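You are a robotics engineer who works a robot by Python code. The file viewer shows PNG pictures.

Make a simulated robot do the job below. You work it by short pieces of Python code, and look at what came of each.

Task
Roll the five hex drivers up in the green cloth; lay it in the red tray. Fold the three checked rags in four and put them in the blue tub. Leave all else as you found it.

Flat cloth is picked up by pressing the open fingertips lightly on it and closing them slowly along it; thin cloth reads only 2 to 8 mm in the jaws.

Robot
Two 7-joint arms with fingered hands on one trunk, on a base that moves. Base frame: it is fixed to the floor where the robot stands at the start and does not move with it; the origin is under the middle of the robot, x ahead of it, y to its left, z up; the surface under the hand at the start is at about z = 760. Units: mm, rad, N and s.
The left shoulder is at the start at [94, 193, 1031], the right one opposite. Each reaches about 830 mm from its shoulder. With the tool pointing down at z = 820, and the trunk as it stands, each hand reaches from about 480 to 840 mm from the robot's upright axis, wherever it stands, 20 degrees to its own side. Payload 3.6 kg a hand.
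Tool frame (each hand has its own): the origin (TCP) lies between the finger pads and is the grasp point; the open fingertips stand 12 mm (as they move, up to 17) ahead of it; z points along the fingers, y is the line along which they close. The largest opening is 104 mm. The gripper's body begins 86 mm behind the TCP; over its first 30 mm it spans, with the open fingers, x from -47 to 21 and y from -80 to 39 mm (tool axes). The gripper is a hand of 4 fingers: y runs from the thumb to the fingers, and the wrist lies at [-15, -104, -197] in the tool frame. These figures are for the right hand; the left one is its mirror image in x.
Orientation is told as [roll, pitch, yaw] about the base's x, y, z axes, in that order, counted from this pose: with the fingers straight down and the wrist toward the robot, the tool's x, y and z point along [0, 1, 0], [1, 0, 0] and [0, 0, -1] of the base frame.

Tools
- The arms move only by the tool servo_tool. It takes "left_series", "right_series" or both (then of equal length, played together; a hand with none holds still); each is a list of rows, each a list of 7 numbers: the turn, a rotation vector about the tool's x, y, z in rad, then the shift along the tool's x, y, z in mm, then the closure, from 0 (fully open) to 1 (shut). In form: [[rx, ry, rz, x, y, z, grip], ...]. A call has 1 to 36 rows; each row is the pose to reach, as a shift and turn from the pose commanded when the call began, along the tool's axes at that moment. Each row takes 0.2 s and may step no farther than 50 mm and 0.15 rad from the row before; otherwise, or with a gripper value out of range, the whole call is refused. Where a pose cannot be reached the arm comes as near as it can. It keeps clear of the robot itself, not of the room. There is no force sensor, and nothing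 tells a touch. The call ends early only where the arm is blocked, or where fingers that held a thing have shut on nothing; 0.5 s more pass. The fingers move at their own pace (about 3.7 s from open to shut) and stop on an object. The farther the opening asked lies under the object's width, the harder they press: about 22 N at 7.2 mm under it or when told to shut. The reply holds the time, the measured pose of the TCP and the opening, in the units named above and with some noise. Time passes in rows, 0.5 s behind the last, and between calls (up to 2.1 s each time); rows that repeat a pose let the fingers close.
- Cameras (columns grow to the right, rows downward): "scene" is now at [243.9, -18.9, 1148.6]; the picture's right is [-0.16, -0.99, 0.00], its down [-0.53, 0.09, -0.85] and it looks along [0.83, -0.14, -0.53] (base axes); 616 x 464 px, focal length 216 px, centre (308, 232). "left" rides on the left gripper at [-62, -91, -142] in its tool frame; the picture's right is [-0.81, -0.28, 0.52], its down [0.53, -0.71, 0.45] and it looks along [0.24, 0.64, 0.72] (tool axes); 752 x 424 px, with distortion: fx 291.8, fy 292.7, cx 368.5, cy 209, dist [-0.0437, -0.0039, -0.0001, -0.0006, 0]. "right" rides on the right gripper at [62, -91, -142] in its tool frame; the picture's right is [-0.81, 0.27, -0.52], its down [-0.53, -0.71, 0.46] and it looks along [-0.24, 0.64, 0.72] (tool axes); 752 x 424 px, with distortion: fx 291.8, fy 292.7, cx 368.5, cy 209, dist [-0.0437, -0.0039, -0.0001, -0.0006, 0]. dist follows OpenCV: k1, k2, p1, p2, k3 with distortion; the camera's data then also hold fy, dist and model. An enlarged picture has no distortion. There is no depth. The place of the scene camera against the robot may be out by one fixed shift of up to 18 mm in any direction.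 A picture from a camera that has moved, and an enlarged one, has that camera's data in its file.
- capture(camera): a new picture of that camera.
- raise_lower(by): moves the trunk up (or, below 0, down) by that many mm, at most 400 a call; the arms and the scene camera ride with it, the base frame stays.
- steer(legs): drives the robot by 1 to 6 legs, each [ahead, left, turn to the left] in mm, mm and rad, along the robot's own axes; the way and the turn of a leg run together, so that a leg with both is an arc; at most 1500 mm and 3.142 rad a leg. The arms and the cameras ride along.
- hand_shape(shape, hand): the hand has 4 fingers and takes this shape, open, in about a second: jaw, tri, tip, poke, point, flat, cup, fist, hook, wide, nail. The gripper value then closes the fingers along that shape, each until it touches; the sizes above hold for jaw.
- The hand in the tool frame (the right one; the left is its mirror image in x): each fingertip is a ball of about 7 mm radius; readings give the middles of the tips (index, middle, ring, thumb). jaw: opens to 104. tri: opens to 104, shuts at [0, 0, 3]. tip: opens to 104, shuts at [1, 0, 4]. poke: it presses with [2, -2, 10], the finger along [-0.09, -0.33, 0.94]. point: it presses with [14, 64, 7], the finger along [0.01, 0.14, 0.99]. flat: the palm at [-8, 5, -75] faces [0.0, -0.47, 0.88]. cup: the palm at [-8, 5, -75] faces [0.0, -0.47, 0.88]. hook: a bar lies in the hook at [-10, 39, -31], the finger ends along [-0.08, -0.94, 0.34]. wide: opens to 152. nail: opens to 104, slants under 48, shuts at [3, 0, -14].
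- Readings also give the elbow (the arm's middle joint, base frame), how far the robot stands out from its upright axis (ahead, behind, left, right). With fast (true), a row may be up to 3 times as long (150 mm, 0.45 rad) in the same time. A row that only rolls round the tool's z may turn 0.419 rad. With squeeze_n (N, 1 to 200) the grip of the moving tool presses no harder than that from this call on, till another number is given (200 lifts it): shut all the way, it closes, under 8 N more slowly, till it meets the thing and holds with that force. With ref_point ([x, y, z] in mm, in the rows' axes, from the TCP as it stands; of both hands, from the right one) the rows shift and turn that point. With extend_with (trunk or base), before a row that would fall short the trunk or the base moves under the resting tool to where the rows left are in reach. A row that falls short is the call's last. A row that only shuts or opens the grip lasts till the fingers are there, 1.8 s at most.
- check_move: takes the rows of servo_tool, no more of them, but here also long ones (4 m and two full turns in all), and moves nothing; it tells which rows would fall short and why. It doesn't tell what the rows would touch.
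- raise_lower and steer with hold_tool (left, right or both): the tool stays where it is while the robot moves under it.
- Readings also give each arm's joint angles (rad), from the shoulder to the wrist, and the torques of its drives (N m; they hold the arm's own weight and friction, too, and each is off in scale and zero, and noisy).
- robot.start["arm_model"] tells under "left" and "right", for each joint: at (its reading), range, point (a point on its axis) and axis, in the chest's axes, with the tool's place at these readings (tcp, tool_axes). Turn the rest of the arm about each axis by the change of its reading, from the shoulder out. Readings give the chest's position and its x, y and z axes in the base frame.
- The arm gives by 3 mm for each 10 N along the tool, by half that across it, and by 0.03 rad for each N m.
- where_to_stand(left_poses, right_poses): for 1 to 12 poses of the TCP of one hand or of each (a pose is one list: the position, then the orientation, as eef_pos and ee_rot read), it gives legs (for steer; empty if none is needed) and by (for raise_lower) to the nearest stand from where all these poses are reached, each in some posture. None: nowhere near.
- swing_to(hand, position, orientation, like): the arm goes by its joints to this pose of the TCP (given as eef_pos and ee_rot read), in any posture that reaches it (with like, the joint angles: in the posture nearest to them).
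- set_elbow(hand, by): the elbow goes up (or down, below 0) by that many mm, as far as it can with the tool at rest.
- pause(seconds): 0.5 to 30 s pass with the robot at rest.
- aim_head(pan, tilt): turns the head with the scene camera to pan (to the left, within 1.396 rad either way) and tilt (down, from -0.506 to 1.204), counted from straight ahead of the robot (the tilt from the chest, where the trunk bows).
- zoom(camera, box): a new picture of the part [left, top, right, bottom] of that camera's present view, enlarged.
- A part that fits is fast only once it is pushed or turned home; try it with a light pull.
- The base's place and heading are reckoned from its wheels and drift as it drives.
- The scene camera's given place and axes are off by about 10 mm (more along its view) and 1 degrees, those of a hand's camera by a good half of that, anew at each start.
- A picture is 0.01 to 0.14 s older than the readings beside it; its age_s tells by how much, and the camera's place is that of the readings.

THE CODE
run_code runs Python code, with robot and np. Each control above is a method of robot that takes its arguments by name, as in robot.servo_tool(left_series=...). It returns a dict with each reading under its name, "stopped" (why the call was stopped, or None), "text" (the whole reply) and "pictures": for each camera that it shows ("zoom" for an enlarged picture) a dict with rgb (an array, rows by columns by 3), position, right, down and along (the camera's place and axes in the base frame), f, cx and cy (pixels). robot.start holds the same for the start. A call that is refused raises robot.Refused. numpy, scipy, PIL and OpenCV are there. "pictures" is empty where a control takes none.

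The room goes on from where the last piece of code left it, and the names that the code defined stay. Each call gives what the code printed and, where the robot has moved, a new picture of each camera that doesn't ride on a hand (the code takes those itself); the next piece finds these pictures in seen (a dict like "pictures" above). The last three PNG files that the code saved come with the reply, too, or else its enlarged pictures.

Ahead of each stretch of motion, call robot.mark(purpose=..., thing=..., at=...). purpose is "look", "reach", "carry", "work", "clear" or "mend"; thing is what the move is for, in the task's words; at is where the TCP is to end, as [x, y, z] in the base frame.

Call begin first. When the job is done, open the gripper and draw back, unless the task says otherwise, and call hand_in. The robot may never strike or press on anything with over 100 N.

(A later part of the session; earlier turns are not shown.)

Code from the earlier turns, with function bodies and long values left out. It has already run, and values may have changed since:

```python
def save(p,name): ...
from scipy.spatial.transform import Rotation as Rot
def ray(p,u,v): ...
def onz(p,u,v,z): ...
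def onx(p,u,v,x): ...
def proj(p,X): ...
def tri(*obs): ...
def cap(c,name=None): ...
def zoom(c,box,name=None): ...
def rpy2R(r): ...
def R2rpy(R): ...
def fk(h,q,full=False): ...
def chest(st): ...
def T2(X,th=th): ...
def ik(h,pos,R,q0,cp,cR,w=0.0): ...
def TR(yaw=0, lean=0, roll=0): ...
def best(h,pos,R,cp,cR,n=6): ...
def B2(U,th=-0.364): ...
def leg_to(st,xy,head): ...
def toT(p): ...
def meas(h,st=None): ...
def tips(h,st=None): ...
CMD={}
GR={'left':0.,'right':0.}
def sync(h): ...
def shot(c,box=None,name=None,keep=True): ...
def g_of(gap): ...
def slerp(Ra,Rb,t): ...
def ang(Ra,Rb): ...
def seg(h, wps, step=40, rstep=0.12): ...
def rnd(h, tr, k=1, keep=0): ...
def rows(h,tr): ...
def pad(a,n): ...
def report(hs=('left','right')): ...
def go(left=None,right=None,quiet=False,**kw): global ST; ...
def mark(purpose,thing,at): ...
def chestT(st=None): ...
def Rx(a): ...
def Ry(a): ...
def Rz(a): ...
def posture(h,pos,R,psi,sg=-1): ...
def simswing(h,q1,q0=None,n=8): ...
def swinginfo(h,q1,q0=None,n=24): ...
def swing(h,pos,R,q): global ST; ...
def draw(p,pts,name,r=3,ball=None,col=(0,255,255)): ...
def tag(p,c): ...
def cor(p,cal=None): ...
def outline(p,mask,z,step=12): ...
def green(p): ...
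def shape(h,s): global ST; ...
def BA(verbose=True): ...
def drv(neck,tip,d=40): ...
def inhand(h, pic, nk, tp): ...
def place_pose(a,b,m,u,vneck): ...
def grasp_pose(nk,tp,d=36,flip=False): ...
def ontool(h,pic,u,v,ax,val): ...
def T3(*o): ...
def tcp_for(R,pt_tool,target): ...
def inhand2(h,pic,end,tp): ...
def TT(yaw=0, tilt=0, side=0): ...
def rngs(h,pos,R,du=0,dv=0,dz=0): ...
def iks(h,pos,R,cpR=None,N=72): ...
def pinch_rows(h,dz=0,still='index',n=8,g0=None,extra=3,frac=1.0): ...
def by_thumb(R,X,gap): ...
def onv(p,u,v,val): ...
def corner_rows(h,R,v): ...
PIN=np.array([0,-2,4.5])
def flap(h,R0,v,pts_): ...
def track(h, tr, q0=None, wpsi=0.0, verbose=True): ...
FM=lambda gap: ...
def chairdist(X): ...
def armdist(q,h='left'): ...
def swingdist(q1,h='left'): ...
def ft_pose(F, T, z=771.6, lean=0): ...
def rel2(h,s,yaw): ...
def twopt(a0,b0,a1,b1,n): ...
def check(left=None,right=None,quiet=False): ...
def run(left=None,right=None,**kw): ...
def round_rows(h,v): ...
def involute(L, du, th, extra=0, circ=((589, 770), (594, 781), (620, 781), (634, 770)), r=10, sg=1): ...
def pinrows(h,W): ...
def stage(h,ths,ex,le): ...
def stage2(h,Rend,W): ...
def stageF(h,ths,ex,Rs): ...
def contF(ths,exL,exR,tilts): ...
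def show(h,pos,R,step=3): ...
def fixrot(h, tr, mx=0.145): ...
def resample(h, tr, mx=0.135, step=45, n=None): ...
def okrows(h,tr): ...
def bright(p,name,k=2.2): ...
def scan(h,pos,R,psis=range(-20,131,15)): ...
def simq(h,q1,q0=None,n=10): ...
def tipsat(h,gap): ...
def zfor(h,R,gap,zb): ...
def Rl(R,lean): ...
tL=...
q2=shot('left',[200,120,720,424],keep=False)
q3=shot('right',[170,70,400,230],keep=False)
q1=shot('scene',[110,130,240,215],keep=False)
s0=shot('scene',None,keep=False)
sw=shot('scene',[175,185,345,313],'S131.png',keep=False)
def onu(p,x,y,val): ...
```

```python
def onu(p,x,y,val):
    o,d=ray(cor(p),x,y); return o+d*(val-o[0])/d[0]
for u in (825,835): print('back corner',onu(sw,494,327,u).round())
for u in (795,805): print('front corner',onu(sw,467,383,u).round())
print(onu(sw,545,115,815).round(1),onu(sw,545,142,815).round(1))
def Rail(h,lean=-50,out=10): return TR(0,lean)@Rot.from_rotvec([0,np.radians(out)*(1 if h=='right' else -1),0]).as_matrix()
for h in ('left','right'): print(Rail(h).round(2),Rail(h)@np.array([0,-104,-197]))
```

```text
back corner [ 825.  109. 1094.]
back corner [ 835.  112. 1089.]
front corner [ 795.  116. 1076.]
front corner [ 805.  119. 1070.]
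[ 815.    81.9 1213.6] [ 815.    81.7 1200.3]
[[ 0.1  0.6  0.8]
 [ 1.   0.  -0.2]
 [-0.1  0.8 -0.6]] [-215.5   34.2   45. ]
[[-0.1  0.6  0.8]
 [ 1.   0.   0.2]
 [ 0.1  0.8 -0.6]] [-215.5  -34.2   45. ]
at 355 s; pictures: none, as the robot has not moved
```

```python
RaL=Rail('left',-48,6); RaR=Rail('right',-48,6)
def pre(R,v,d): return np.array([815,v,1207.])-d*R[:,2]
tL=resample('left',seg('left',[((735,330,960),TR(-10,-33),38,1),((715,333,1080),TR(-8,-42),38,1),((720,336,1190),TR(-4,-47),38,1),((742,341,1250),RaL,38,1),(pre(RaL,337,70),RaL,38,1)]),step=46)
tR=resample('right',seg('right',[((660,88,950),Rx(np.radians(16))@TR(14,-16),28,1),((690,105,1080),Rx(np.radians(10))@TR(8,-34),34,1),((716,115,1190),TT(4,-45,3),38,1),((742,120,1250),RaR,38,1),(pre(RaR,125,70),RaR,38,1)]),step=46)
n=max(len(tL),len(tR)); tL=rnd('left',resample('left',tL,n=n)); tR=rnd('right',resample('right',tR,n=n)); print(n)
o=track('left',tL,verbose=False); print([round(armdist(x[1])) for x in o]); [print(x[0],x[1].round(2).tolist(),x[3].round()) for x in o[::2]]
o=track('right',tR[::2]); print(check(tL,tR))
```

```text
9
[125, 127, 135, 141, 146, 148, 157, 183, 238]
50 [0.47, 0.86, 0.29, 2.04, 0.95, -0.85, 0.02] [299. 404. 943.]
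46 [0.43, 0.87, 0.5, 2.18, 1.0, -0.92, 0.08] [290. 409. 949.]
46 [0.48, 0.99, 0.59, 2.25, 1.03, -0.96, 0.24] [300. 431. 982.]
50 [0.64, 1.2, 0.55, 2.21, 1.02, -0.98, 0.44] [ 319.  458. 1044.]
74 [0.5, 1.63, 0.54, 1.97, 1.17, -0.66, 0.67] [ 309.  472. 1174.]
74 [1.73, 0.34, -1.49, 2.21, 0.35, -1.47, 1.65] step 0.15 [ 568. -301. 1035.]
78 [1.9, 0.2, -1.45, 2.2, 0.31, -1.73, 1.69] step 0.26 [ 589. -256. 1083.]
82 [2.05, 0.07, -1.38, 2.09, 0.3, -1.89, 1.62] step 0.16 [ 597. -216. 1133.]
90 [2.27, -0.03, -1.35, 1.91, 0.34, -1.93, 1.48] step 0.21 [ 589. -186. 1200.]
90 [2.36, -0.0, -1.28, 1.71, 0.36, -1.72, 1.41] step 0.2 [ 583. -195. 1230.]
True
at 355 s; pictures: scene
```

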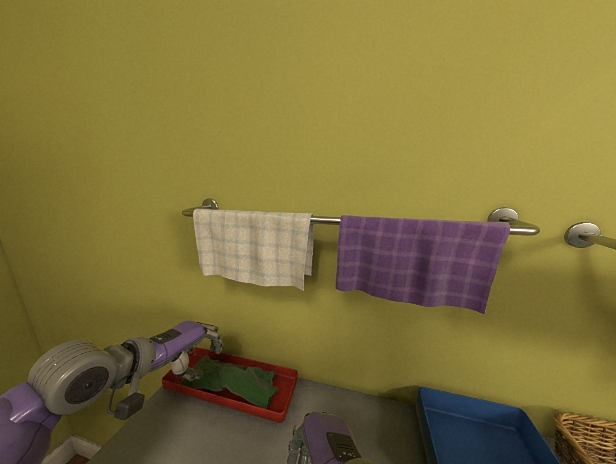

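```python
cp,cR=chestT()
def scan2(h,pos,R,dz=0,dv=0,du=0,m=20):
    o=[x for x in iks(h,np.array(pos,float),R,(cp+[du,dv,dz],cR),N=36) if x[1][5]<0 and x[1][1]<1.9 and -25<=x[0]<=110 and int(x[0])%m==0]
    for x in o: print('    ',x[0],x[1].round(2).tolist(),round(x[2],2),x[3].round())
for dz in (0,110):
    for out in (6,22):
        print('dz',dz,'out',out); scan2('right',(812,125,1210),Rail('right',-48,out),dz,m=30)
    print('left'); scan2('left',(812,337,1210),Rail('left',-48,0),dz,m=30)
```

```text
dz 0 out 6
     30 [1.67, -0.37, -0.71, 1.6, -0.43, -1.51, 0.7] 0.04 [ 551.  -94. 1043.]
     60 [1.95, -0.13, -1.02, 1.6, -0.08, -1.61, 1.08] 0.27 [ 588. -158. 1112.]
     90 [2.29, -0.0, -1.38, 1.6, 0.29, -1.57, 1.46] 0.4 [ 589. -194. 1206.]
dz 0 out 22
     30 [1.62, -0.22, -0.68, 1.74, -0.17, -1.36, 0.81] 0.18 [ 561. -136. 1025.]
     60 [1.91, 0.03, -1.01, 1.74, 0.07, -1.38, 1.23] 0.43 [ 594. -209. 1099.]
     90 [2.27, 0.17, -1.41, 1.74, 0.3, -1.31, 1.65] 0.57 [ 590. -247. 1200.]
left
     0 [1.42, 0.44, 0.33, 1.95, 0.55, -1.47, -0.11] 0.54 [517. 305. 990.]
     30 [1.32, 0.85, 0.07, 1.95, 0.74, -1.2, 0.25] 0.57 [ 449.  398. 1019.]
     60 [1.44, 1.26, -0.36, 1.95, 0.82, -0.88, 0.62] 0.57 [ 382.  456. 1099.]
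     90 [0.15, 1.78, 0.64, 1.95, 0.73, -0.56, 1.1] 0.57 [ 334.  463. 1209.]
dz 110 out 6
     30 [1.42, -0.25, -0.87, 1.68, -0.54, -1.4, 0.85] 0.15 [ 527. -125. 1081.]
     60 [1.75, -0.06, -1.19, 1.68, -0.23, -1.56, 1.22] 0.35 [ 578. -179. 1155.]
     90 [2.11, 0.02, -1.55, 1.68, 0.1, -1.58, 1.63] 0.42 [ 596. -200. 1257.]
dz 110 out 22
     30 [1.38, -0.11, -0.82, 1.8, -0.31, -1.2, 0.94] 0.29 [ 528. -167. 1063.]
     60 [1.71, 0.11, -1.17, 1.8, -0.14, -1.3, 1.37] 0.51 [ 577. -229. 1143.]
     90 [2.1, 0.19, -1.57, 1.8, 0.05, -1.32, 1.81] 0.59 [ 595. -252. 1251.]
left
     0 [1.1, 0.32, 0.45, 2.03, 0.57, -1.26, -0.25] 0.48 [ 464.  272. 1020.]
     30 [0.94, 0.72, 0.23, 2.03, 0.65, -1.0, 0.17] 0.48 [ 400.  373. 1052.]
     60 [0.86, 1.15, -0.01, 2.03, 0.57, -0.73, 0.66] 0.48 [ 352.  446. 1139.]
     90 [2.41, 1.5, -1.86, 2.03, 0.23, -0.53, 1.39] 0.48 [ 332.  471. 1258.]
     90 [-0.73, 1.64, 1.28, 2.03, 0.23, -0.53, 1.39] 0.42 [ 332.  471. 1258.]
at 355 s; pictures: none, as the robot has not moved
```

```python
mark('reach','white checked rag',(763,337,1254))
ST=robot.raise_lower(by=100); print(ST['stopped']); sync('left'); sync('right'); report(); print(chestT()[0])
RaL=Rail('left',-48,0); RaR=Rail('right',-48,20)
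tL=seg('left',[((730,331,1040),TR(-8,-35),38,1),((718,334,1120),TR(-5,-43),38,1),((724,336,1200),TR(-2,-47),38,1),((745,337,1250),RaL,38,1),(pre(RaL,337,70),RaL,38,1)])
tR=seg('right',[((665,86,1040),slerp(CMD['right'][1],RaR,.3),28,1),((695,94,1120),slerp(CMD['right'][1],RaR,.62),34,1),((722,98,1200),slerp(CMD['right'][1],RaR,.9),38,1),((748,98,1248),RaR,38,1),(pre(RaR,124,70),RaR,38,1)])
n=max(len(resample('left',tL)),len(resample('right',tR))); tL=rnd('left',resample('left',tL,n=n)); tR=rnd('right',resample('right',tR,n=n)); print(n)
o=track('left',tL,verbose=False); print([round(armdist(x[1])) for x in o],o[-1][1].round(2)); o=track('right',tR,verbose=False); print(o[-1][1].round(2),o[-1][3].round())
run(tL,tR)
q2=shot('left',None,'L133.png',keep=False); q3=shot('right',None,'R133.png',keep=False)
```

```text
None
left [765.  327.7 993.5] err [0. 0. 0.] rot 0.0 gap 38.1 q [0.5, 0.96, -0.06, 1.81, 0.92, -0.74, 0.09] elb [ 311.3  416.1 1074. ]
right [639.9  79.8 983.4] err [0. 0. 0.] rot 0.0 gap 22.6 q [0.98, 0.24, -0.97, 2.08, 0.28, -1.42, 1.01] elb [ 450.9 -273.4 1009. ]
[ 236.   -30.6 1255.5]
8
[167, 176, 188, 195, 202, 203, 197, 188] [ 0.8  1.   0.1  2.1  0.7 -1.   0.4]
[ 1.3 -0.  -0.8  1.9 -0.2 -1.4  1. ] [ 526. -189. 1095.]
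left [ 762.9  336.4 1255.3] err [-0.1 -0.6  1.5] rot 0.005 gap 38.1 q [0.75, 1.1, 0.11, 2.09, 0.72, -0.91, 0.52] elb [ 335.8  441.5 1133. ]
right [ 765.   100.9 1252.4] err [-1.1  0.8  1.4] rot 0.004 gap 36.3 q [1.4, 0.01, -0.91, 1.92, -0.17, -1.41, 1.04] elb [ 535.2 -202.7 1111. ]
at 360 s; pictures: scene, L133.png, R133.png
```

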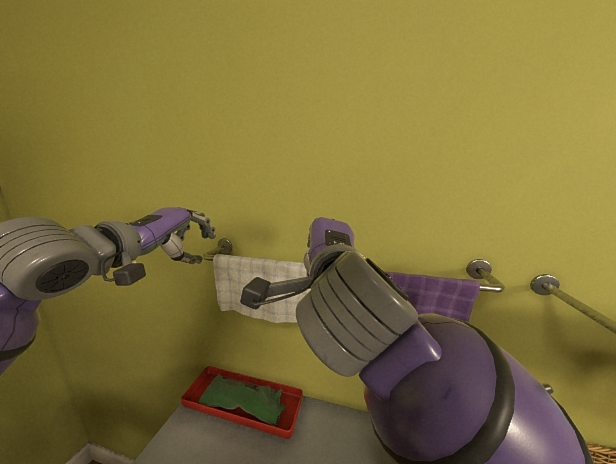

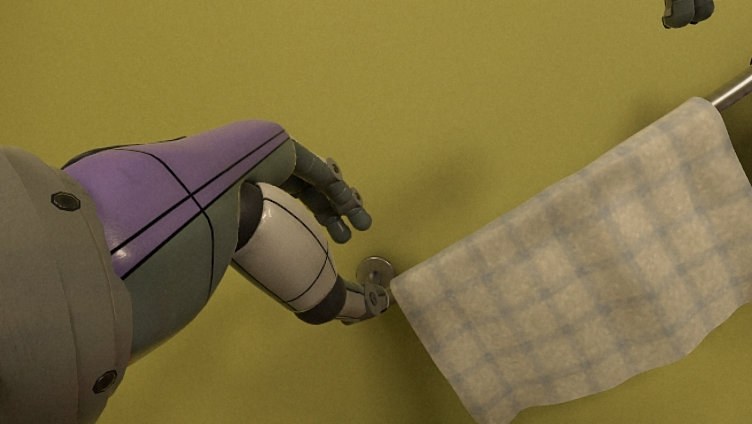

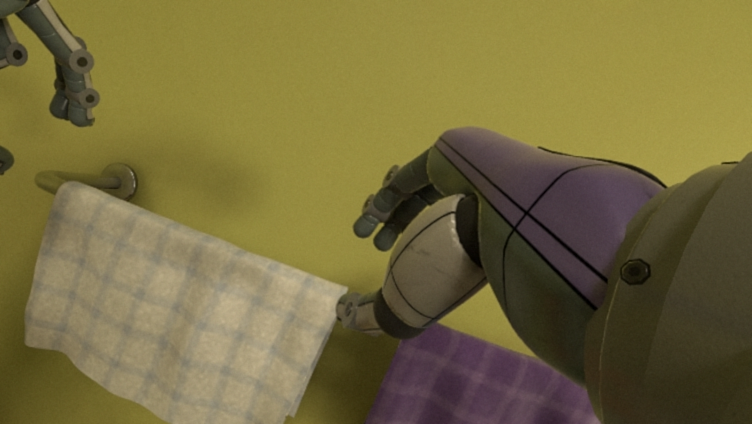

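```python
a1=shot('left',[650,50,752,150],'L134.png',keep=False); a2=shot('right',[20,150,150,240],'R134.png',keep=False); a3=shot('left',[350,245,450,335],'L135.png',keep=False)
```

```text
at 360 s; pictures: L134.png, R134.png, L135.png
```

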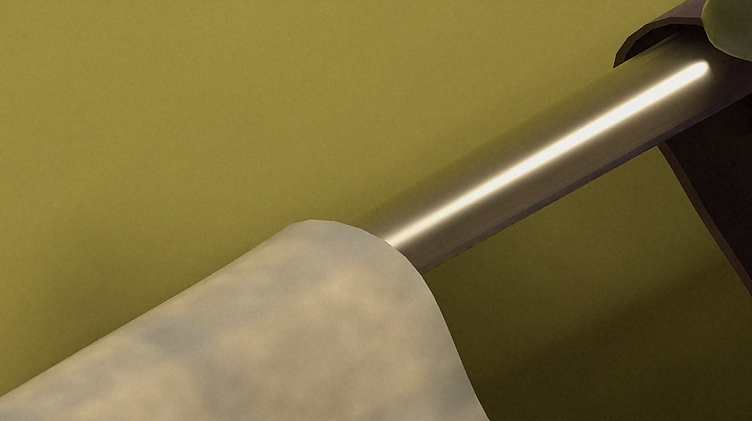

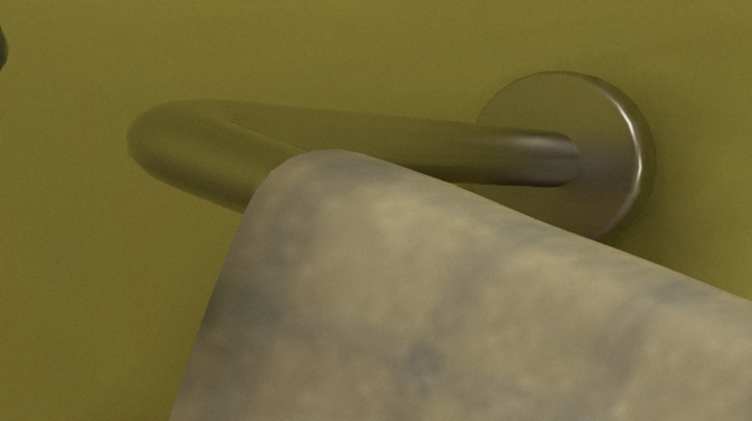

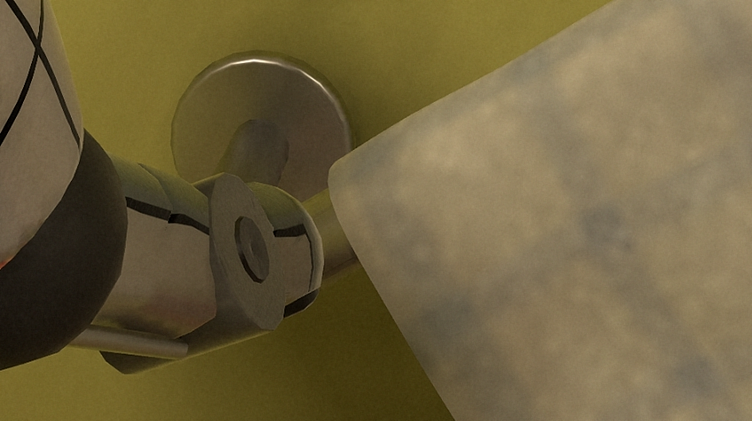

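```python
print('spot',T3((a3,605,222),(a2,422,362)),'top L',T3((a3,340,158),(a2,330,150)),'top R',T3((a1,312,219),(sw,495,103)))
print('flange',T3((a3,262,142),(a2,565,158)))
for u in (810,815,820):
    print(u,'left cam',onu(a1,522,173,u).round(1),onu(a1,500,143,u).round(1),onu(a1,545,203,u).round(1),'scene',onu(sw,545,128.5,u).round(1),'right',onu(a2,225,165,u).round(1))
```

```text
spot (array([ 800.6,  307.6, 1194.1]), [0.3, 0.3]) top L (array([ 805. ,  339.2, 1221.8]), [0.2, 0.2]) top R (array([ 811.2,  105.7, 1219.8]), [0.8, 0.8])
flange (array([ 896.4,  382.7, 1210.1]), [0.4, 0.4])
810 left cam [ 810.    80.2 1210. ] [ 810.    80.5 1216.2] [ 810.    79.8 1203.6] scene [ 810.    80.9 1208. ] right [ 810.   362.1 1210.6]
815 left cam [ 815.    75.7 1208.3] [ 815.    76.  1214.7] [ 815.    75.3 1201.9] scene [ 815.    81.8 1207. ] right [ 815.   368.  1208.7]
820 left cam [ 820.    71.3 1206.7] [ 820.    71.6 1213.2] [ 820.    70.9 1200.1] scene [ 820.    82.7 1205.9] right [ 820.   374.  1206.9]
at 360 s; pictures: none, as the robot has not moved
```

```python
RAILC=np.array([811,0,1209.8])
def railp(R,v,d):
    n=np.array([R[0,2],0,R[2,2]]); n/=np.linalg.norm(n)
    return tcp_for(R,(0,0,3.5),RAILC+[0,v,0]-d*n)
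tL=seg('left',[(railp(RaL,326,40),RaL,38,1),(railp(RaL,324,16),RaL,38,1),(railp(RaL,324,1),RaL,37,1),(None,None,30,1),(None,None,23,1),(None,None,17,1),(None,None,13,1)])
tR=seg('right',[(railp(RaR,113,40),RaR,38,1),(railp(RaR,121,16),RaR,38,1),(railp(RaR,123,1),RaR,37,1),(None,None,30,1),(None,None,23,1),(None,None,17,1),(None,None,13,1)])
mark('reach','white checked rag',tL[-1][0])
run(tL,tR,squeeze_n=6)
print(tips('left').round(1),tips('right').round(1))
q2=shot('left',[280,130,752,400],'L136.png',keep=False); q3=shot('right',[0,100,480,380],'R136.png',keep=False)
```

```text
left [ 806.6  323.7 1213.6] err [-1.  -0.3  0.8] rot 0.005 gap 15.5 q [0.84, 0.97, -0.06, 1.97, 0.57, -0.84, 0.49] elb [ 364.  418. 1107.]
right [ 806.4  123.2 1214.7] err [-1.5  1.4  2. ] rot 0.005 gap 15.5 q [1.37, -0.03, -0.94, 1.71, -0.23, -1.22, 1.1] elb [ 529.7 -190.9 1102. ]
[[ 818.8  314.9 1221.5]
 [ 818.3  333.  1222.6]
 [ 755.9  348.1 1250.4]
 [ 798.   323.  1199.8]] [[ 815.9  132.2 1223.4]
 [ 820.2  116.5 1221.2]
 [ 764.3   78.  1243.4]
 [ 799.9  124.  1202.1]]
at 364 s; pictures: scene, L136.png, R136.png
```

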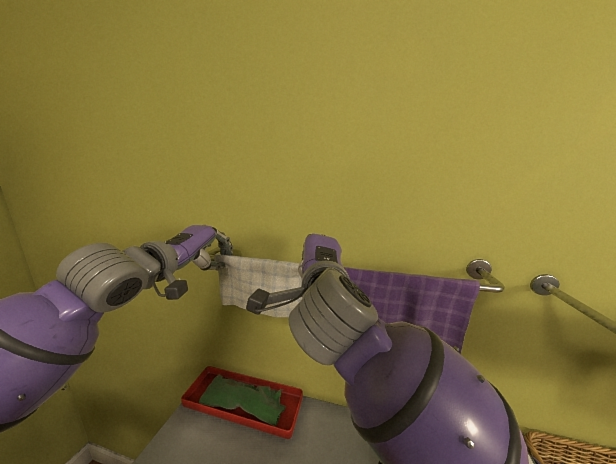

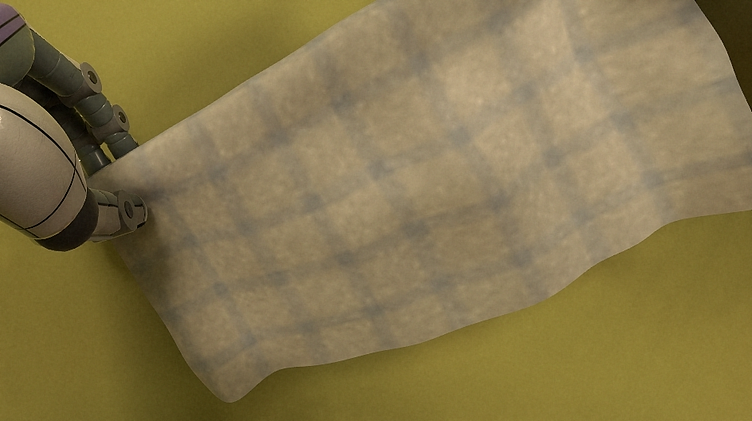

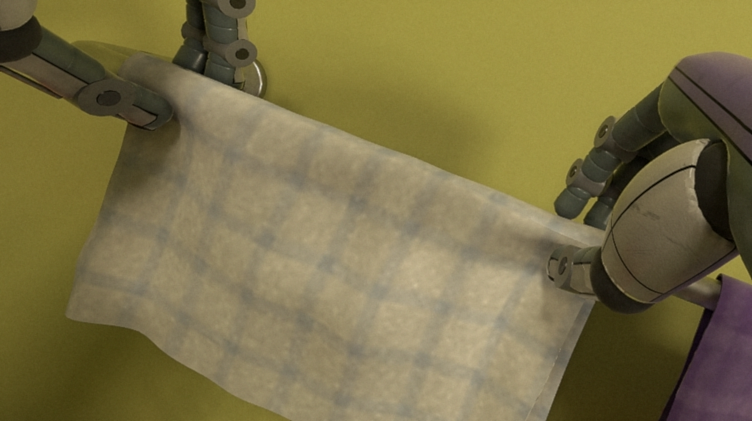

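```python
ds=[3,5,7.5,10,12.5,15,18]; gs=[10,8,5,2,0,0,0]
tL=seg('left',[(railp(RaL,324,d),None,g,1) for d,g in zip(ds,gs)]); tR=seg('right',[(railp(RaR,123,d),None,g,1) for d,g in zip(ds,gs)])
run(tL,tR,squeeze_n=9)
print(ST['left_fingertips'],ST['right_fingertips'])
q2=shot('left',[280,130,752,400],'L137.png',keep=False); q3=shot('right',[0,100,480,380],'R137.png',keep=False)
```

```text
left [ 794.6  324.  1225.3] err [-0.4  0.   1.1] rot 0.005 gap 9.2 q [0.82, 1.0, -0.02, 2.02, 0.6, -0.87, 0.51] elb [ 358.4  424.4 1113. ]
right [ 795.1  123.1 1225.6] err [-0.1  1.3  1.6] rot 0.004 gap 7.8 q [1.37, -0.04, -0.93, 1.76, -0.22, -1.27, 1.08] elb [ 529.9 -188.7 1104. ]
[[-8.2, 9.1, 3.1], [9.7, 7.9, 2.3], [25.3, -4.5, -65.6], [-1.6, -5.4, 1.2]] [[8.3, 9.3, 3.3], [-7.7, 9.3, 3.4], [-24.9, -4.7, -65.2], [0.5, -6.1, 1.1]]
at 368 s; pictures: scene, L137.png, R137.png
```

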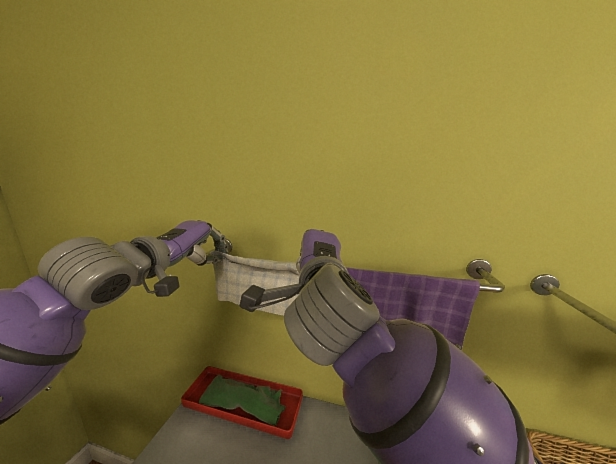

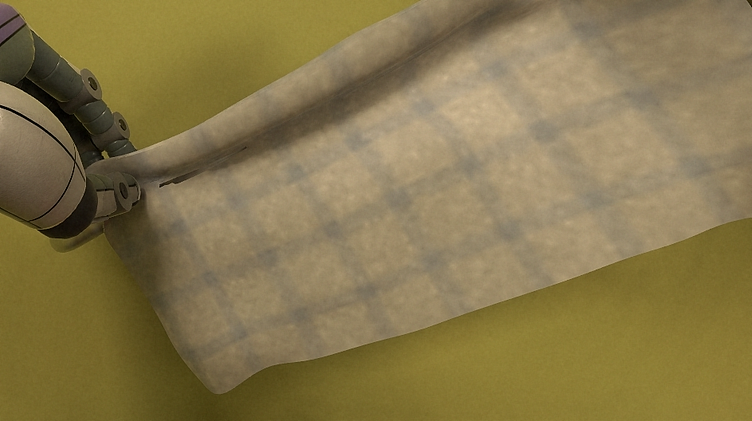

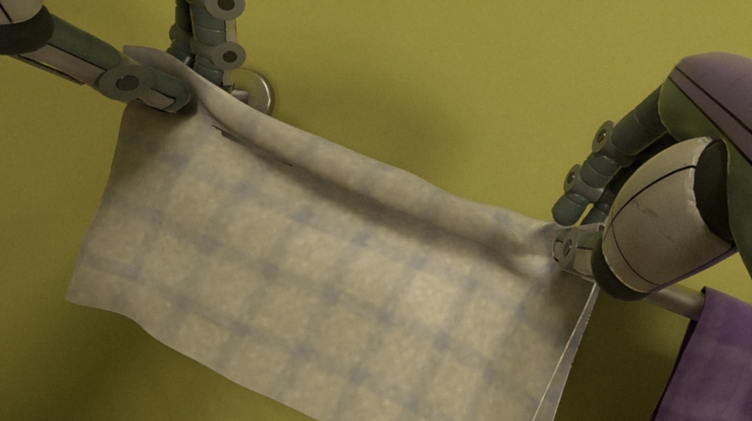

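```python
def pinpt(h): p,R=CMD[h]; return p+R@PIN
print(pinpt('left'),pinpt('right'))
def pair(K,D):
    # K: (centre, angle of the left hand seen from the centre, counted from +v toward +u, R left, R right)
    L=[];Rr=[]
    for c,a,Rl_,Rr_ in K:
        d=D/2*np.array([np.sin(np.radians(a)),np.cos(np.radians(a)),0]); c=np.array(c,float)
        L.append((tcp_for(Rl_,PIN,c+d),Rl_,GR['left'])); Rr.append((tcp_for(Rr_,PIN,c-d),Rr_,GR['right']))
    return L,Rr
def both(L,Rr,mx=0.135,step=40,k=1):
    # the same timing for both hands
    KL=[(CMD['left'][0],CMD['left'][1],GR['left'])]+list(L); KR=[(CMD['right'][0],CMD['right'][1],GR['right'])]+list(Rr); s=[0]
    for i in range(len(L)):
        s.append(s[-1]+max(1e-6,*[max(ang(K[i][1],K[i+1][1])/mx,np.linalg.norm(K[i+1][0]-K[i][0])/step,abs(K[i+1][2]-K[i][2])/0.08) for K in (KL,KR)]))
    n=int(np.ceil(s[-1]-1e-6)); out=[[],[]]
    for x in np.linspace(0,s[-1],n+1)[1:]:
        i=min(max(np.searchsorted(s,x-1e-9)-1,0),len(L)-1); t=(x-s[i])/(s[i+1]-s[i])
        for o,K in zip(out,(KL,KR)): a,b=K[i],K[i+1]; o.append((a[0]+(b[0]-a[0])*t,slerp(a[1],b[1],t),a[2]+(b[2]-a[2])*t))
    return (rnd('left',out[0],k),rnd('right',out[1],k)) if k else out
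K1=[((772,224,1252),0,RaL,RaR),((735,224,1275),0,RaL,RaR),((695,222,1280),0,RaL,RaR),((665,218,1255),3,TR(-3,-46),TT(0,-46,16))]
K2=[((648,210,1190),12,TR(-12,-40),TT(-4,-42,18)),((632,200,1110),30,TR(-30,-30),TT(-12,-34,20)),((618,188,1030),52,TR(-52,-18),TT(-24,-24,22)),((608,172,965),74,TR(-72,-8),TT(-34,-14,24)),((604,150,918),88,TR(-85,-2),TT(-42,-8,25))]
K3=[((604,110,888),90,TR(-88,2),TT(-45,-6,26)),((604,30,828),90,TR(-88,8),TT(-48,-4,28)),((604,-35,782),90,TR(-88,13),TT(-50,-2,30)),((604,-56,772),90,TR(-88,15),TT(-50,0,30))]
tL,tR=both(*pair(K1+K2+K3,201),step=36); print(len(tL))
o=track('left',tL,verbose=False); print([round(armdist(x[1])) for x in o]); [print(x[0],x[1].round(2).tolist(),x[3].round()) for x in o[::3]+o[-1:]]
o=track('right',tR,verbose=False); [print(x[0],x[1].round(2).tolist(),x[3].round()) for x in o[::3]+o[-1:]]; print(check(tL,tR))
```

```text
[ 797.   324.  1219.7] [ 797.   123.3 1219.7]
26
[191, 203, 204, 203, 201, 208, 212, 210, 201, 190, 180, 172, 166, 166, 168, 174, 185, 196, 210, 225, 241, 258, 277, 300, 327, 360]
50 [0.81, 1.05, 0.05, 2.08, 0.66, -0.93, 0.53] [ 349.  434. 1125.]
42 [0.59, 1.03, 0.45, 2.31, 0.84, -1.14, 0.47] [ 316.  436. 1111.]
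38 [0.4, 0.9, 0.61, 2.33, 1.05, -1.13, 0.21] [ 288.  416. 1069.]
38 [0.43, 0.83, 0.47, 2.11, 1.35, -1.18, -0.25] [ 298.  401. 1051.]
38 [0.63, 0.79, 0.19, 1.85, 1.47, -1.37, -0.61] [ 343.  387. 1050.]
38 [0.84, 0.69, -0.1, 1.63, 1.43, -1.54, -0.89] [ 396.  358. 1049.]
38 [0.97, 0.52, -0.37, 1.46, 1.29, -1.62, -1.1] [ 437.  309. 1041.]
38 [0.99, 0.36, -0.59, 1.38, 1.09, -1.49, -1.03] [ 454.  256. 1026.]
38 [1.06, 0.15, -0.81, 1.13, 0.93, -1.33, -0.95] [ 474.  187. 1027.]
38 [1.1, 0.05, -0.87, 0.99, 0.89, -1.27, -0.93] [ 482.  154. 1034.]
42 [1.39, -0.06, -0.91, 1.83, -0.21, -1.37, 1.04] [ 533. -182. 1110.]
42 [1.4, -0.17, -0.94, 2.05, -0.31, -1.72, 0.98] [ 527. -148. 1114.]
38 [1.23, -0.28, -1.11, 2.1, -0.63, -1.99, 1.07] [ 490. -111. 1074.]
22 [0.87, -0.3, -1.2, 2.16, -0.84, -1.97, 1.15] [ 409. -105. 1003.]
10 [0.62, -0.31, -1.25, 2.12, -0.9, -1.96, 1.34] [ 344. -103.  974.]
-2 [0.43, -0.33, -1.21, 2.03, -0.86, -1.92, 1.51] [290. -97. 965.]
-14 [0.27, -0.33, -1.06, 1.95, -0.78, -1.83, 1.6] [247. -98. 962.]
-14 [0.17, -0.11, -0.9, 2.09, -0.6, -1.71, 1.63] [ 220. -166.  943.]
-6 [0.08, 0.12, -0.69, 2.14, -0.35, -1.52, 1.63] [ 196. -244.  942.]
2 [0.09, 0.22, -0.63, 2.13, -0.22, -1.48, 1.63] [ 200. -274.  945.]
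True
at 368 s; pictures: scene
```

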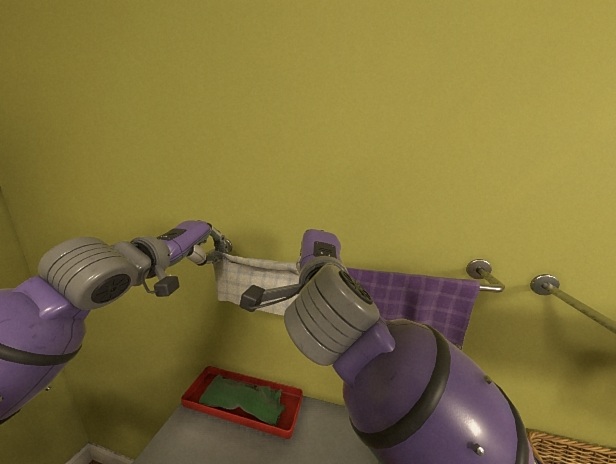

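```python
K1=[((772,224,1252),0,RaL,RaR),((735,222,1275),0,RaL,TT(3,-48,16)),((698,214,1278),0,RaL,TT(6,-47,20)),((672,200,1250),2,TR(-3,-45),TT(8,-44,24)),((660,185,1200),7,TR(-8,-41),TT(8,-40,27))]
tL,tR=both(*pair(K1,201),step=30)
mark('carry','white checked rag',(705,-56,775))
run(tL,tR)
q2=shot('left',None,'L138.png',keep=False); q3=shot('right',None,'R138.png',keep=False)
```

```text
left [ 670.8  284.6 1206.1] err [ 0.  -0.4  1.4] rot 0.006 gap 6.7 q [0.35, 0.98, 0.52, 2.4, 0.92, -1.08, 0.4] elb [ 281.   428.1 1086. ]
right [ 645.6   84.3 1205.9] err [-0.8  0.9  1.6] rot 0.006 gap 7.8 q [1.56, 0.08, -1.26, 2.27, -0.1, -1.96, 1.55] elb [ 551.8 -221.  1149. ]
at 372 s; pictures: scene, L138.png, R138.png
```

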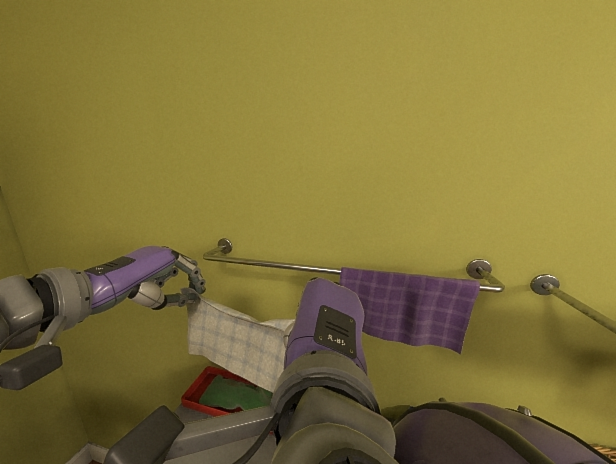

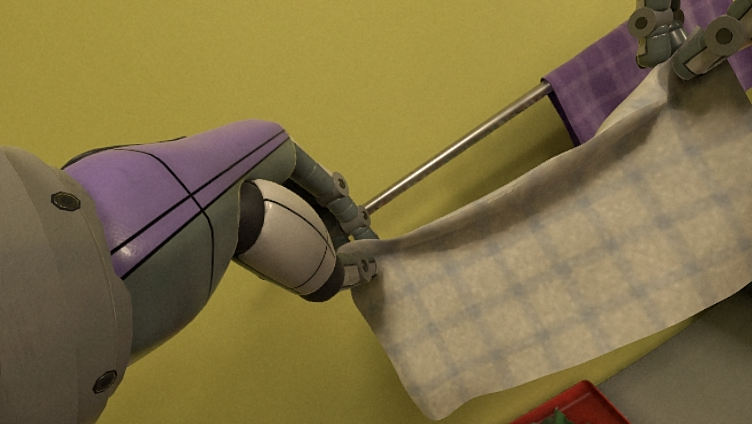

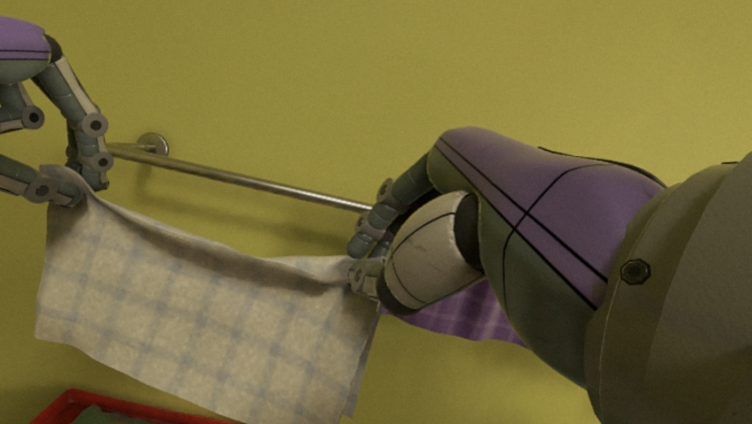

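```python
K2=[((655,172,1130),15,TR(-16,-36),TT(8,-38,30)),((642,158,1060),32,TR(-32,-28),TT(4,-32,34)),((626,145,995),54,TR(-54,-17),TT(-6,-22,37)),((612,135,945),75,TR(-73,-8),TT(-18,-13,38)),((606,125,910),88,TR(-85,-2),TT(-28,-8,38))]
K3=[((606,100,882),90,TR(-88,2),TT(-33,-6,38)),((606,30,828),90,TR(-88,8),TT(-42,-4,36)),((606,-35,783),90,TR(-88,13),TT(-48,-2,34)),((606,-56,773),90,TR(-88,15),TT(-50,0,33))]
tL,tR=both(*pair(K2+K3,206),step=36); print(len(tL))
o=track('left',tL,verbose=False); print([round(armdist(x[1])) for x in o])
o=track('right',tR,verbose=False); [print(x[0],x[1].round(2).tolist(),x[3].round()) for x in o[::2]+o[-1:]]; print(check(tL,tR))
```

```text
19
[218, 212, 205, 192, 180, 172, 168, 166, 168, 172, 179, 190, 205, 221, 239, 260, 285, 315, 352]
62 [1.46, 0.12, -1.31, 2.32, -0.19, -1.93, 1.57] [ 539. -234. 1118.]
62 [1.36, 0.2, -1.47, 2.38, -0.3, -1.9, 1.75] [ 521. -258. 1087.]
54 [1.17, 0.23, -1.52, 2.4, -0.41, -1.86, 1.83] [ 485. -266. 1040.]
46 [1.02, 0.23, -1.52, 2.38, -0.43, -1.82, 1.9] [ 451. -265. 1008.]
38 [0.89, 0.2, -1.49, 2.33, -0.4, -1.8, 1.97] [ 420. -256.  984.]
30 [0.77, 0.15, -1.43, 2.24, -0.33, -1.77, 2.03] [ 388. -242.  966.]
26 [0.69, 0.16, -1.36, 2.18, -0.23, -1.73, 2.12] [ 367. -246.  957.]
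26 [0.61, 0.3, -1.28, 2.18, -0.17, -1.66, 2.17] [ 344. -289.  956.]
30 [0.54, 0.45, -1.2, 2.18, -0.09, -1.56, 2.2] [ 323. -334.  964.]
38 [0.49, 0.58, -1.1, 2.14, 0.03, -1.47, 2.18] [ 308. -373.  979.]
38 [0.49, 0.58, -1.1, 2.14, 0.03, -1.47, 2.18] [ 308. -373.  979.]
True
at 373 s; pictures: scene
```

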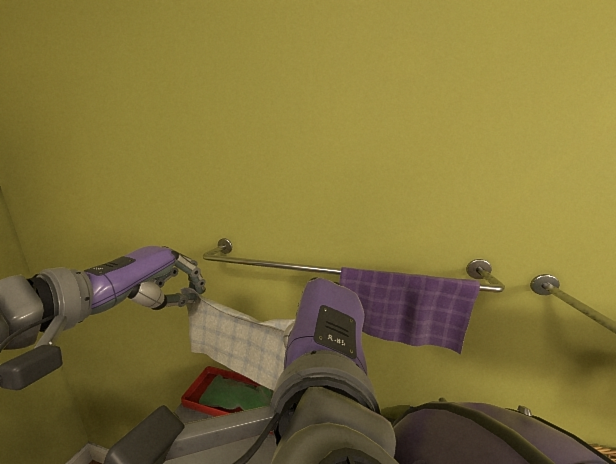

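```python
tL,tR=both(*pair(K2,206),step=36)
run(tL,tR)
ST=robot.aim_head(pan=0.0,tilt=1.05)
s0=shot('scene',None,keep=False); print(s0['position'])
q2=shot('left',None,'L139.png',keep=False); q3=shot('right',None,'R139.png',keep=False)
```

```text
left [708.9 127.3 915.3] err [-0.2  0.6  0.7] rot 0.005 gap 6.3 q [1.06, 0.64, -0.63, 1.46, 1.46, -1.43, -1.04] elb [ 443.8  335.  1069. ]
right [504.3 117.4 913.5] err [ 0.1 -0.3  0.4] rot 0.005 gap 7.8 q [0.82, 0.12, -1.46, 2.17, -0.19, -1.8, 2.2] elb [ 401.4 -233.4  972. ]
[ 352.2  -30.6 1324.3]
at 378 s; pictures: scene, L139.png, R139.png
```

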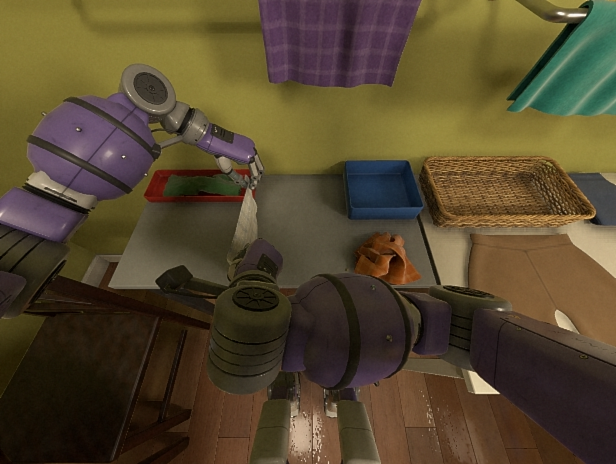

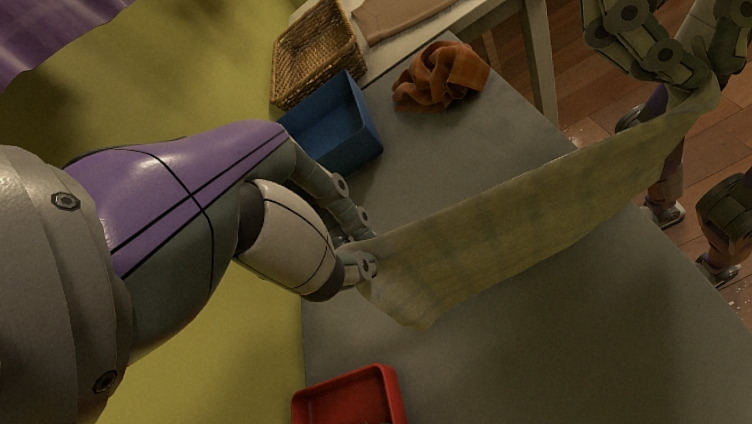

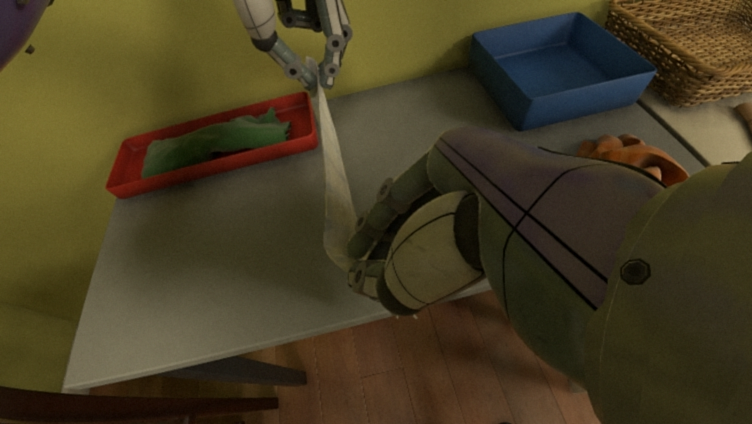

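```python
tL,tR=both(*pair(K3,205),step=22)
run(tL,tR)
q2=shot('left',None,'L140.png',keep=False); q3=shot('right',None,'R140.png',keep=False); q1=shot('scene',[215,170,375,310],'S140.png',keep=False)
```

```text
left [709.  -58.4 777.1] err [0.3 0.7 0.3] rot 0.007 gap 6.3 q [1.16, 0.07, -0.99, 0.97, 0.98, -1.23, -0.9] elb [ 493.   161.1 1045. ]
right [505.3 -60.8 778.1] err [ 0.5 -1.1  2.2] rot 0.005 gap 7.8 q [0.66, 0.64, -1.29, 2.15, 0.09, -1.47, 2.34] elb [ 345.2 -386.4  997.1]
at 381 s; pictures: scene, L140.png, R140.png, S140.png
```

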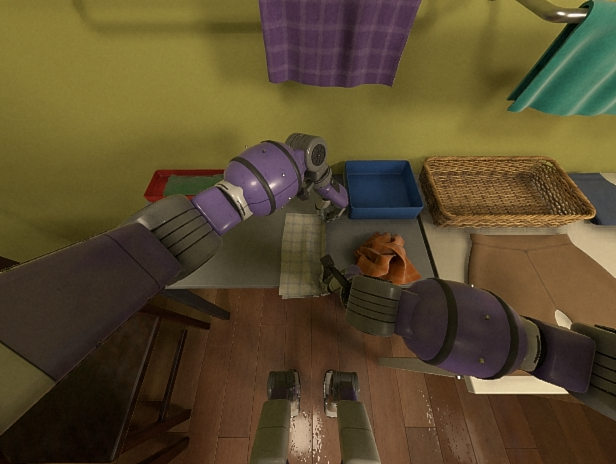

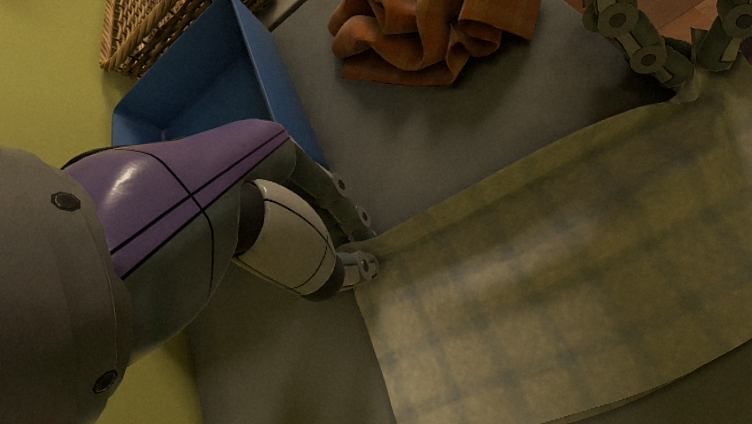

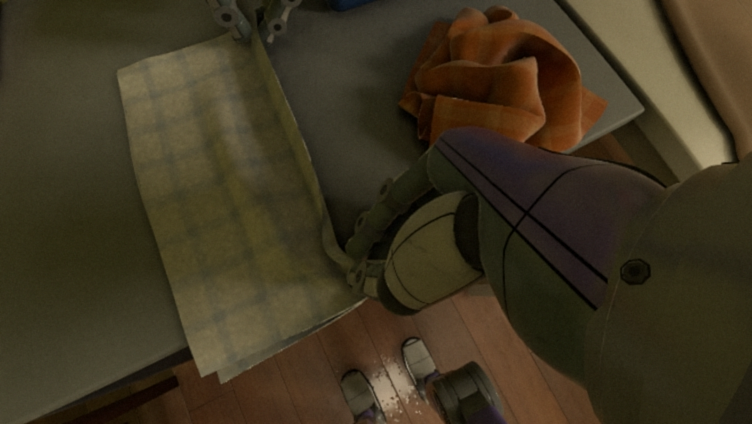

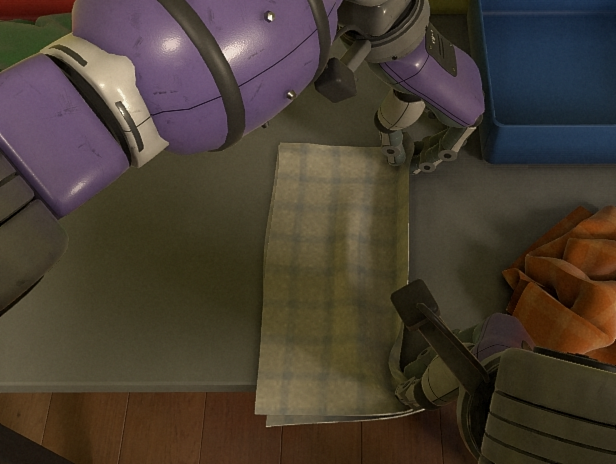

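```python
C=cor(q1)
for a in [(255,414),(267,427),(258,385),(279,143),(405,148),(423,410)]: print(a,onz(C,*a,762).round())
print(T3((q1,255,414),(q3,200,376)),T3((q1,267,427),(q3,221,383)))
mark('clear','white checked rag',CMD['left'][0])
tL=seg('left',[(CMD['left'][0]+[0,-3,0],None,10,1),(CMD['left'][0]+[0,-6,1],None,17,1)]); tR=seg('right',[(CMD['right'][0]+[0,-3,0],None,10,1),(CMD['right'][0]+[0,-6,1],None,17,1)])
run(tL,tR); print(ST['left_fingertips'],ST['right_fingertips'])
q2=shot('left',None,'L141.png',keep=False); q3=shot('right',None,'R141.png',keep=False)
```

```text
(255, 414) [490.  57. 762.]
(267, 427) [481.  47. 762.]
(258, 385) [512.  56. 762.]
(279, 143) [732.  53. 762.]
(405, 148) [727. -61. 762.]
(423, 410) [494. -67. 762.]
(array([492.3,  58.1, 754.7]), [0.3, 0.3]) (array([483.1,  48.7, 753. ]), [0.2, 0.2])
left [708.9 -64.  778. ] err [0.3 1.1 0.2] rot 0.006 gap 15.2 q [1.16, 0.06, -0.99, 0.96, 0.98, -1.22, -0.9] elb [ 493.5  157.  1046. ]
right [505.  -66.4 778.5] err [ 0.2 -0.6  1.6] rot 0.005 gap 15.5 q [0.65, 0.65, -1.28, 2.16, 0.1, -1.46, 2.33] elb [ 343.8 -391.2 1000. ]
[[-8.8, 15.9, 4.2], [9.3, 15.4, 4.6], [24.6, -7.3, -55.8], [-0.4, -16.1, 2.9]] [[8.9, 16.0, 4.5], [-8.5, 14.1, 4.5], [-24.7, -6.0, -55.2], [0.1, -16.4, 3.0]]
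at 382 s; pictures: scene, L141.png, R141.png
```

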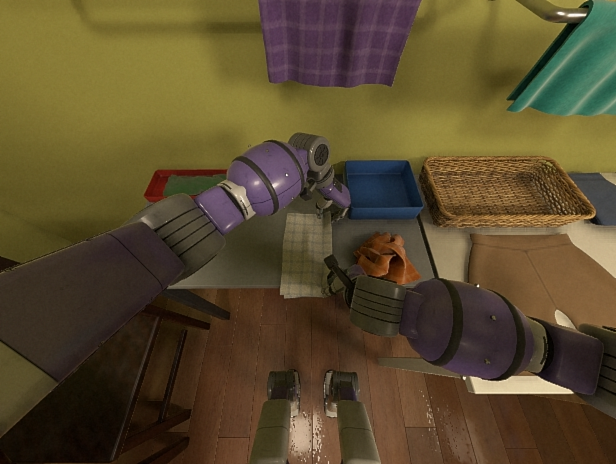

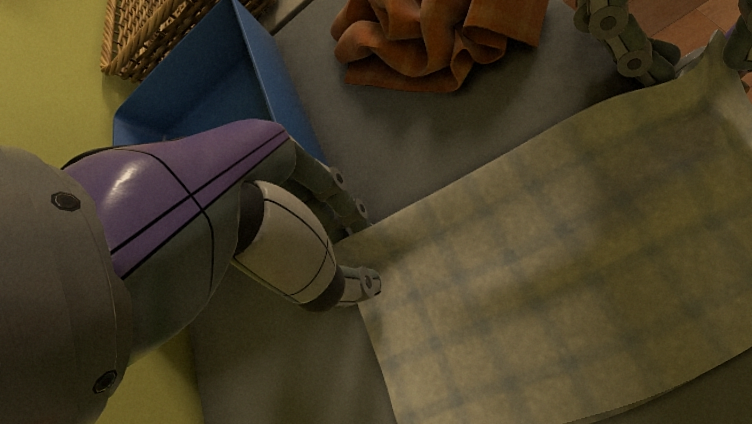

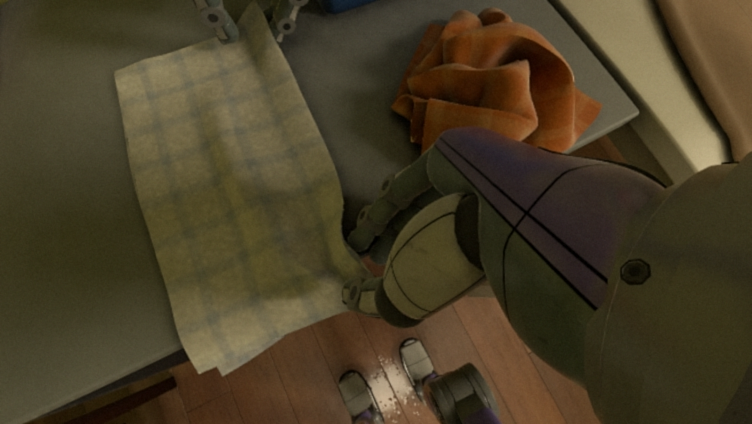

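```python
YW=32; RL=TR(-YW,-53); RR=TR(YW,-53)
vL,vR=34,-60
eL=by_thumb(RL,(470,vL,720),54); eR=by_thumb(RR,(468,vR,720),54)
R0L=CMD['left'][1]; R0R=CMD['right'][1]
KL=[((709,-70,792),R0L,18),((703,-68,815),TR(-85,11),20),((660,-40,835),TR(-72,-2),26),((595,-5,838),TR(-58,-18),34),((530,20,825),TR(-46,-33),42),((485,26,795),TR(-37,-46),50),((474,26,768),TR(-33,-51),54),(eL,RL,54)]
KR=[((504,-74,790),R0R,18),((498,-88,806),slerp(R0R,RR,.08),20),((488,-98,815),slerp(R0R,RR,.28),26),((478,-100,812),slerp(R0R,RR,.5),34),((470,-92,800),slerp(R0R,RR,.7),42),((466,-76,782),slerp(R0R,RR,.87),50),((470,-60,763),slerp(R0R,RR,.97),54),(eR,RR,54)]
def rowsK(K): return [(np.array(p,float),R,g_of(g)) for p,R,g in K]
tL,tR=both(rowsK(KL),rowsK(KR),mx=0.14,step=42); print(len(tL),eL.round(),eR.round())
o=track('left',tL); o=track('right',tR); print(check(tL,tR))
```

```text
14 [485.  24. 749.] [483. -50. 749.]
46 [1.15, 0.12, -0.99, 1.1, 1.01, -1.25, -0.81] step 0.14 [ 492.  176. 1045.]
46 [1.1, 0.21, -0.96, 1.28, 1.02, -1.23, -0.7] step 0.18 [ 480.  204. 1035.]
46 [1.02, 0.31, -0.92, 1.46, 1.01, -1.18, -0.6] step 0.18 [ 458.  236. 1023.]
46 [0.92, 0.4, -0.87, 1.61, 1.0, -1.11, -0.51] step 0.16 [ 432.  264. 1011.]
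46 [0.79, 0.49, -0.81, 1.77, 0.95, -1.01, -0.44] step 0.15 [ 396.  290. 1001.]
46 [0.64, 0.56, -0.74, 1.9, 0.9, -0.89, -0.39] step 0.15 [355. 312. 993.]
46 [0.47, 0.61, -0.66, 2.0, 0.85, -0.76, -0.36] step 0.17 [310. 327. 988.]
46 [0.28, 0.64, -0.58, 2.07, 0.79, -0.6, -0.37] step 0.19 [261. 336. 988.]
46 [0.09, 0.64, -0.51, 2.1, 0.78, -0.41, -0.44] step 0.19 [213. 338. 993.]
50 [-0.04, 0.67, -0.52, 2.08, 0.77, -0.16, -0.47] step 0.25 [ 183.  345. 1005.]
54 [-0.11, 0.69, -0.58, 2.01, 0.66, 0.1, -0.41] step 0.27 [ 165.  347. 1013.]
54 [-0.15, 0.66, -0.63, 1.9, 0.59, 0.35, -0.38] step 0.25 [ 153.  339. 1011.]
50 [-0.13, 0.61, -0.7, 1.75, 0.57, 0.54, -0.38] step 0.19 [ 154.  326. 1002.]
42 [-0.07, 0.54, -0.74, 1.56, 0.51, 0.71, -0.32] step 0.19 [163. 305. 985.]
50 [0.63, 0.71, -1.27, 2.25, 0.03, -1.48, 2.29] step 0.09 [ 334. -405. 1007.]
50 [0.6, 0.75, -1.31, 2.3, -0.11, -1.47, 2.25] step 0.14 [ 325. -416. 1012.]
50 [0.6, 0.78, -1.38, 2.32, -0.25, -1.45, 2.23] step 0.15 [ 321. -423. 1017.]
50 [0.61, 0.81, -1.47, 2.33, -0.41, -1.43, 2.22] step 0.15 [ 320. -429. 1022.]
50 [0.63, 0.83, -1.57, 2.31, -0.56, -1.41, 2.22] step 0.15 [ 321. -433. 1026.]
50 [0.66, 0.84, -1.67, 2.28, -0.7, -1.4, 2.23] step 0.15 [ 325. -436. 1029.]
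46 [0.61, 0.85, -1.67, 2.23, -0.86, -1.35, 2.2] step 0.16 [ 313. -438. 1028.]
42 [0.57, 0.85, -1.67, 2.18, -1.01, -1.3, 2.19] step 0.15 [ 303. -438. 1026.]
42 [0.61, 0.83, -1.76, 2.11, -1.14, -1.3, 2.21] step 0.13 [ 310. -435. 1025.]
42 [0.63, 0.81, -1.82, 2.03, -1.26, -1.3, 2.22] step 0.12 [ 314. -431. 1022.]
42 [0.62, 0.79, -1.83, 1.94, -1.39, -1.28, 2.23] step 0.13 [ 313. -425. 1016.]
46 [0.64, 0.75, -1.87, 1.84, -1.5, -1.28, 2.24] step 0.11 [ 318. -416. 1010.]
54 [0.64, 0.7, -1.87, 1.71, -1.6, -1.27, 2.26] step 0.13 [ 321. -403. 1001.]
62 [0.63, 0.63, -1.85, 1.55, -1.7, -1.24, 2.31] step 0.16 [ 325. -384.  989.]
True
at 382 s; pictures: scene
```

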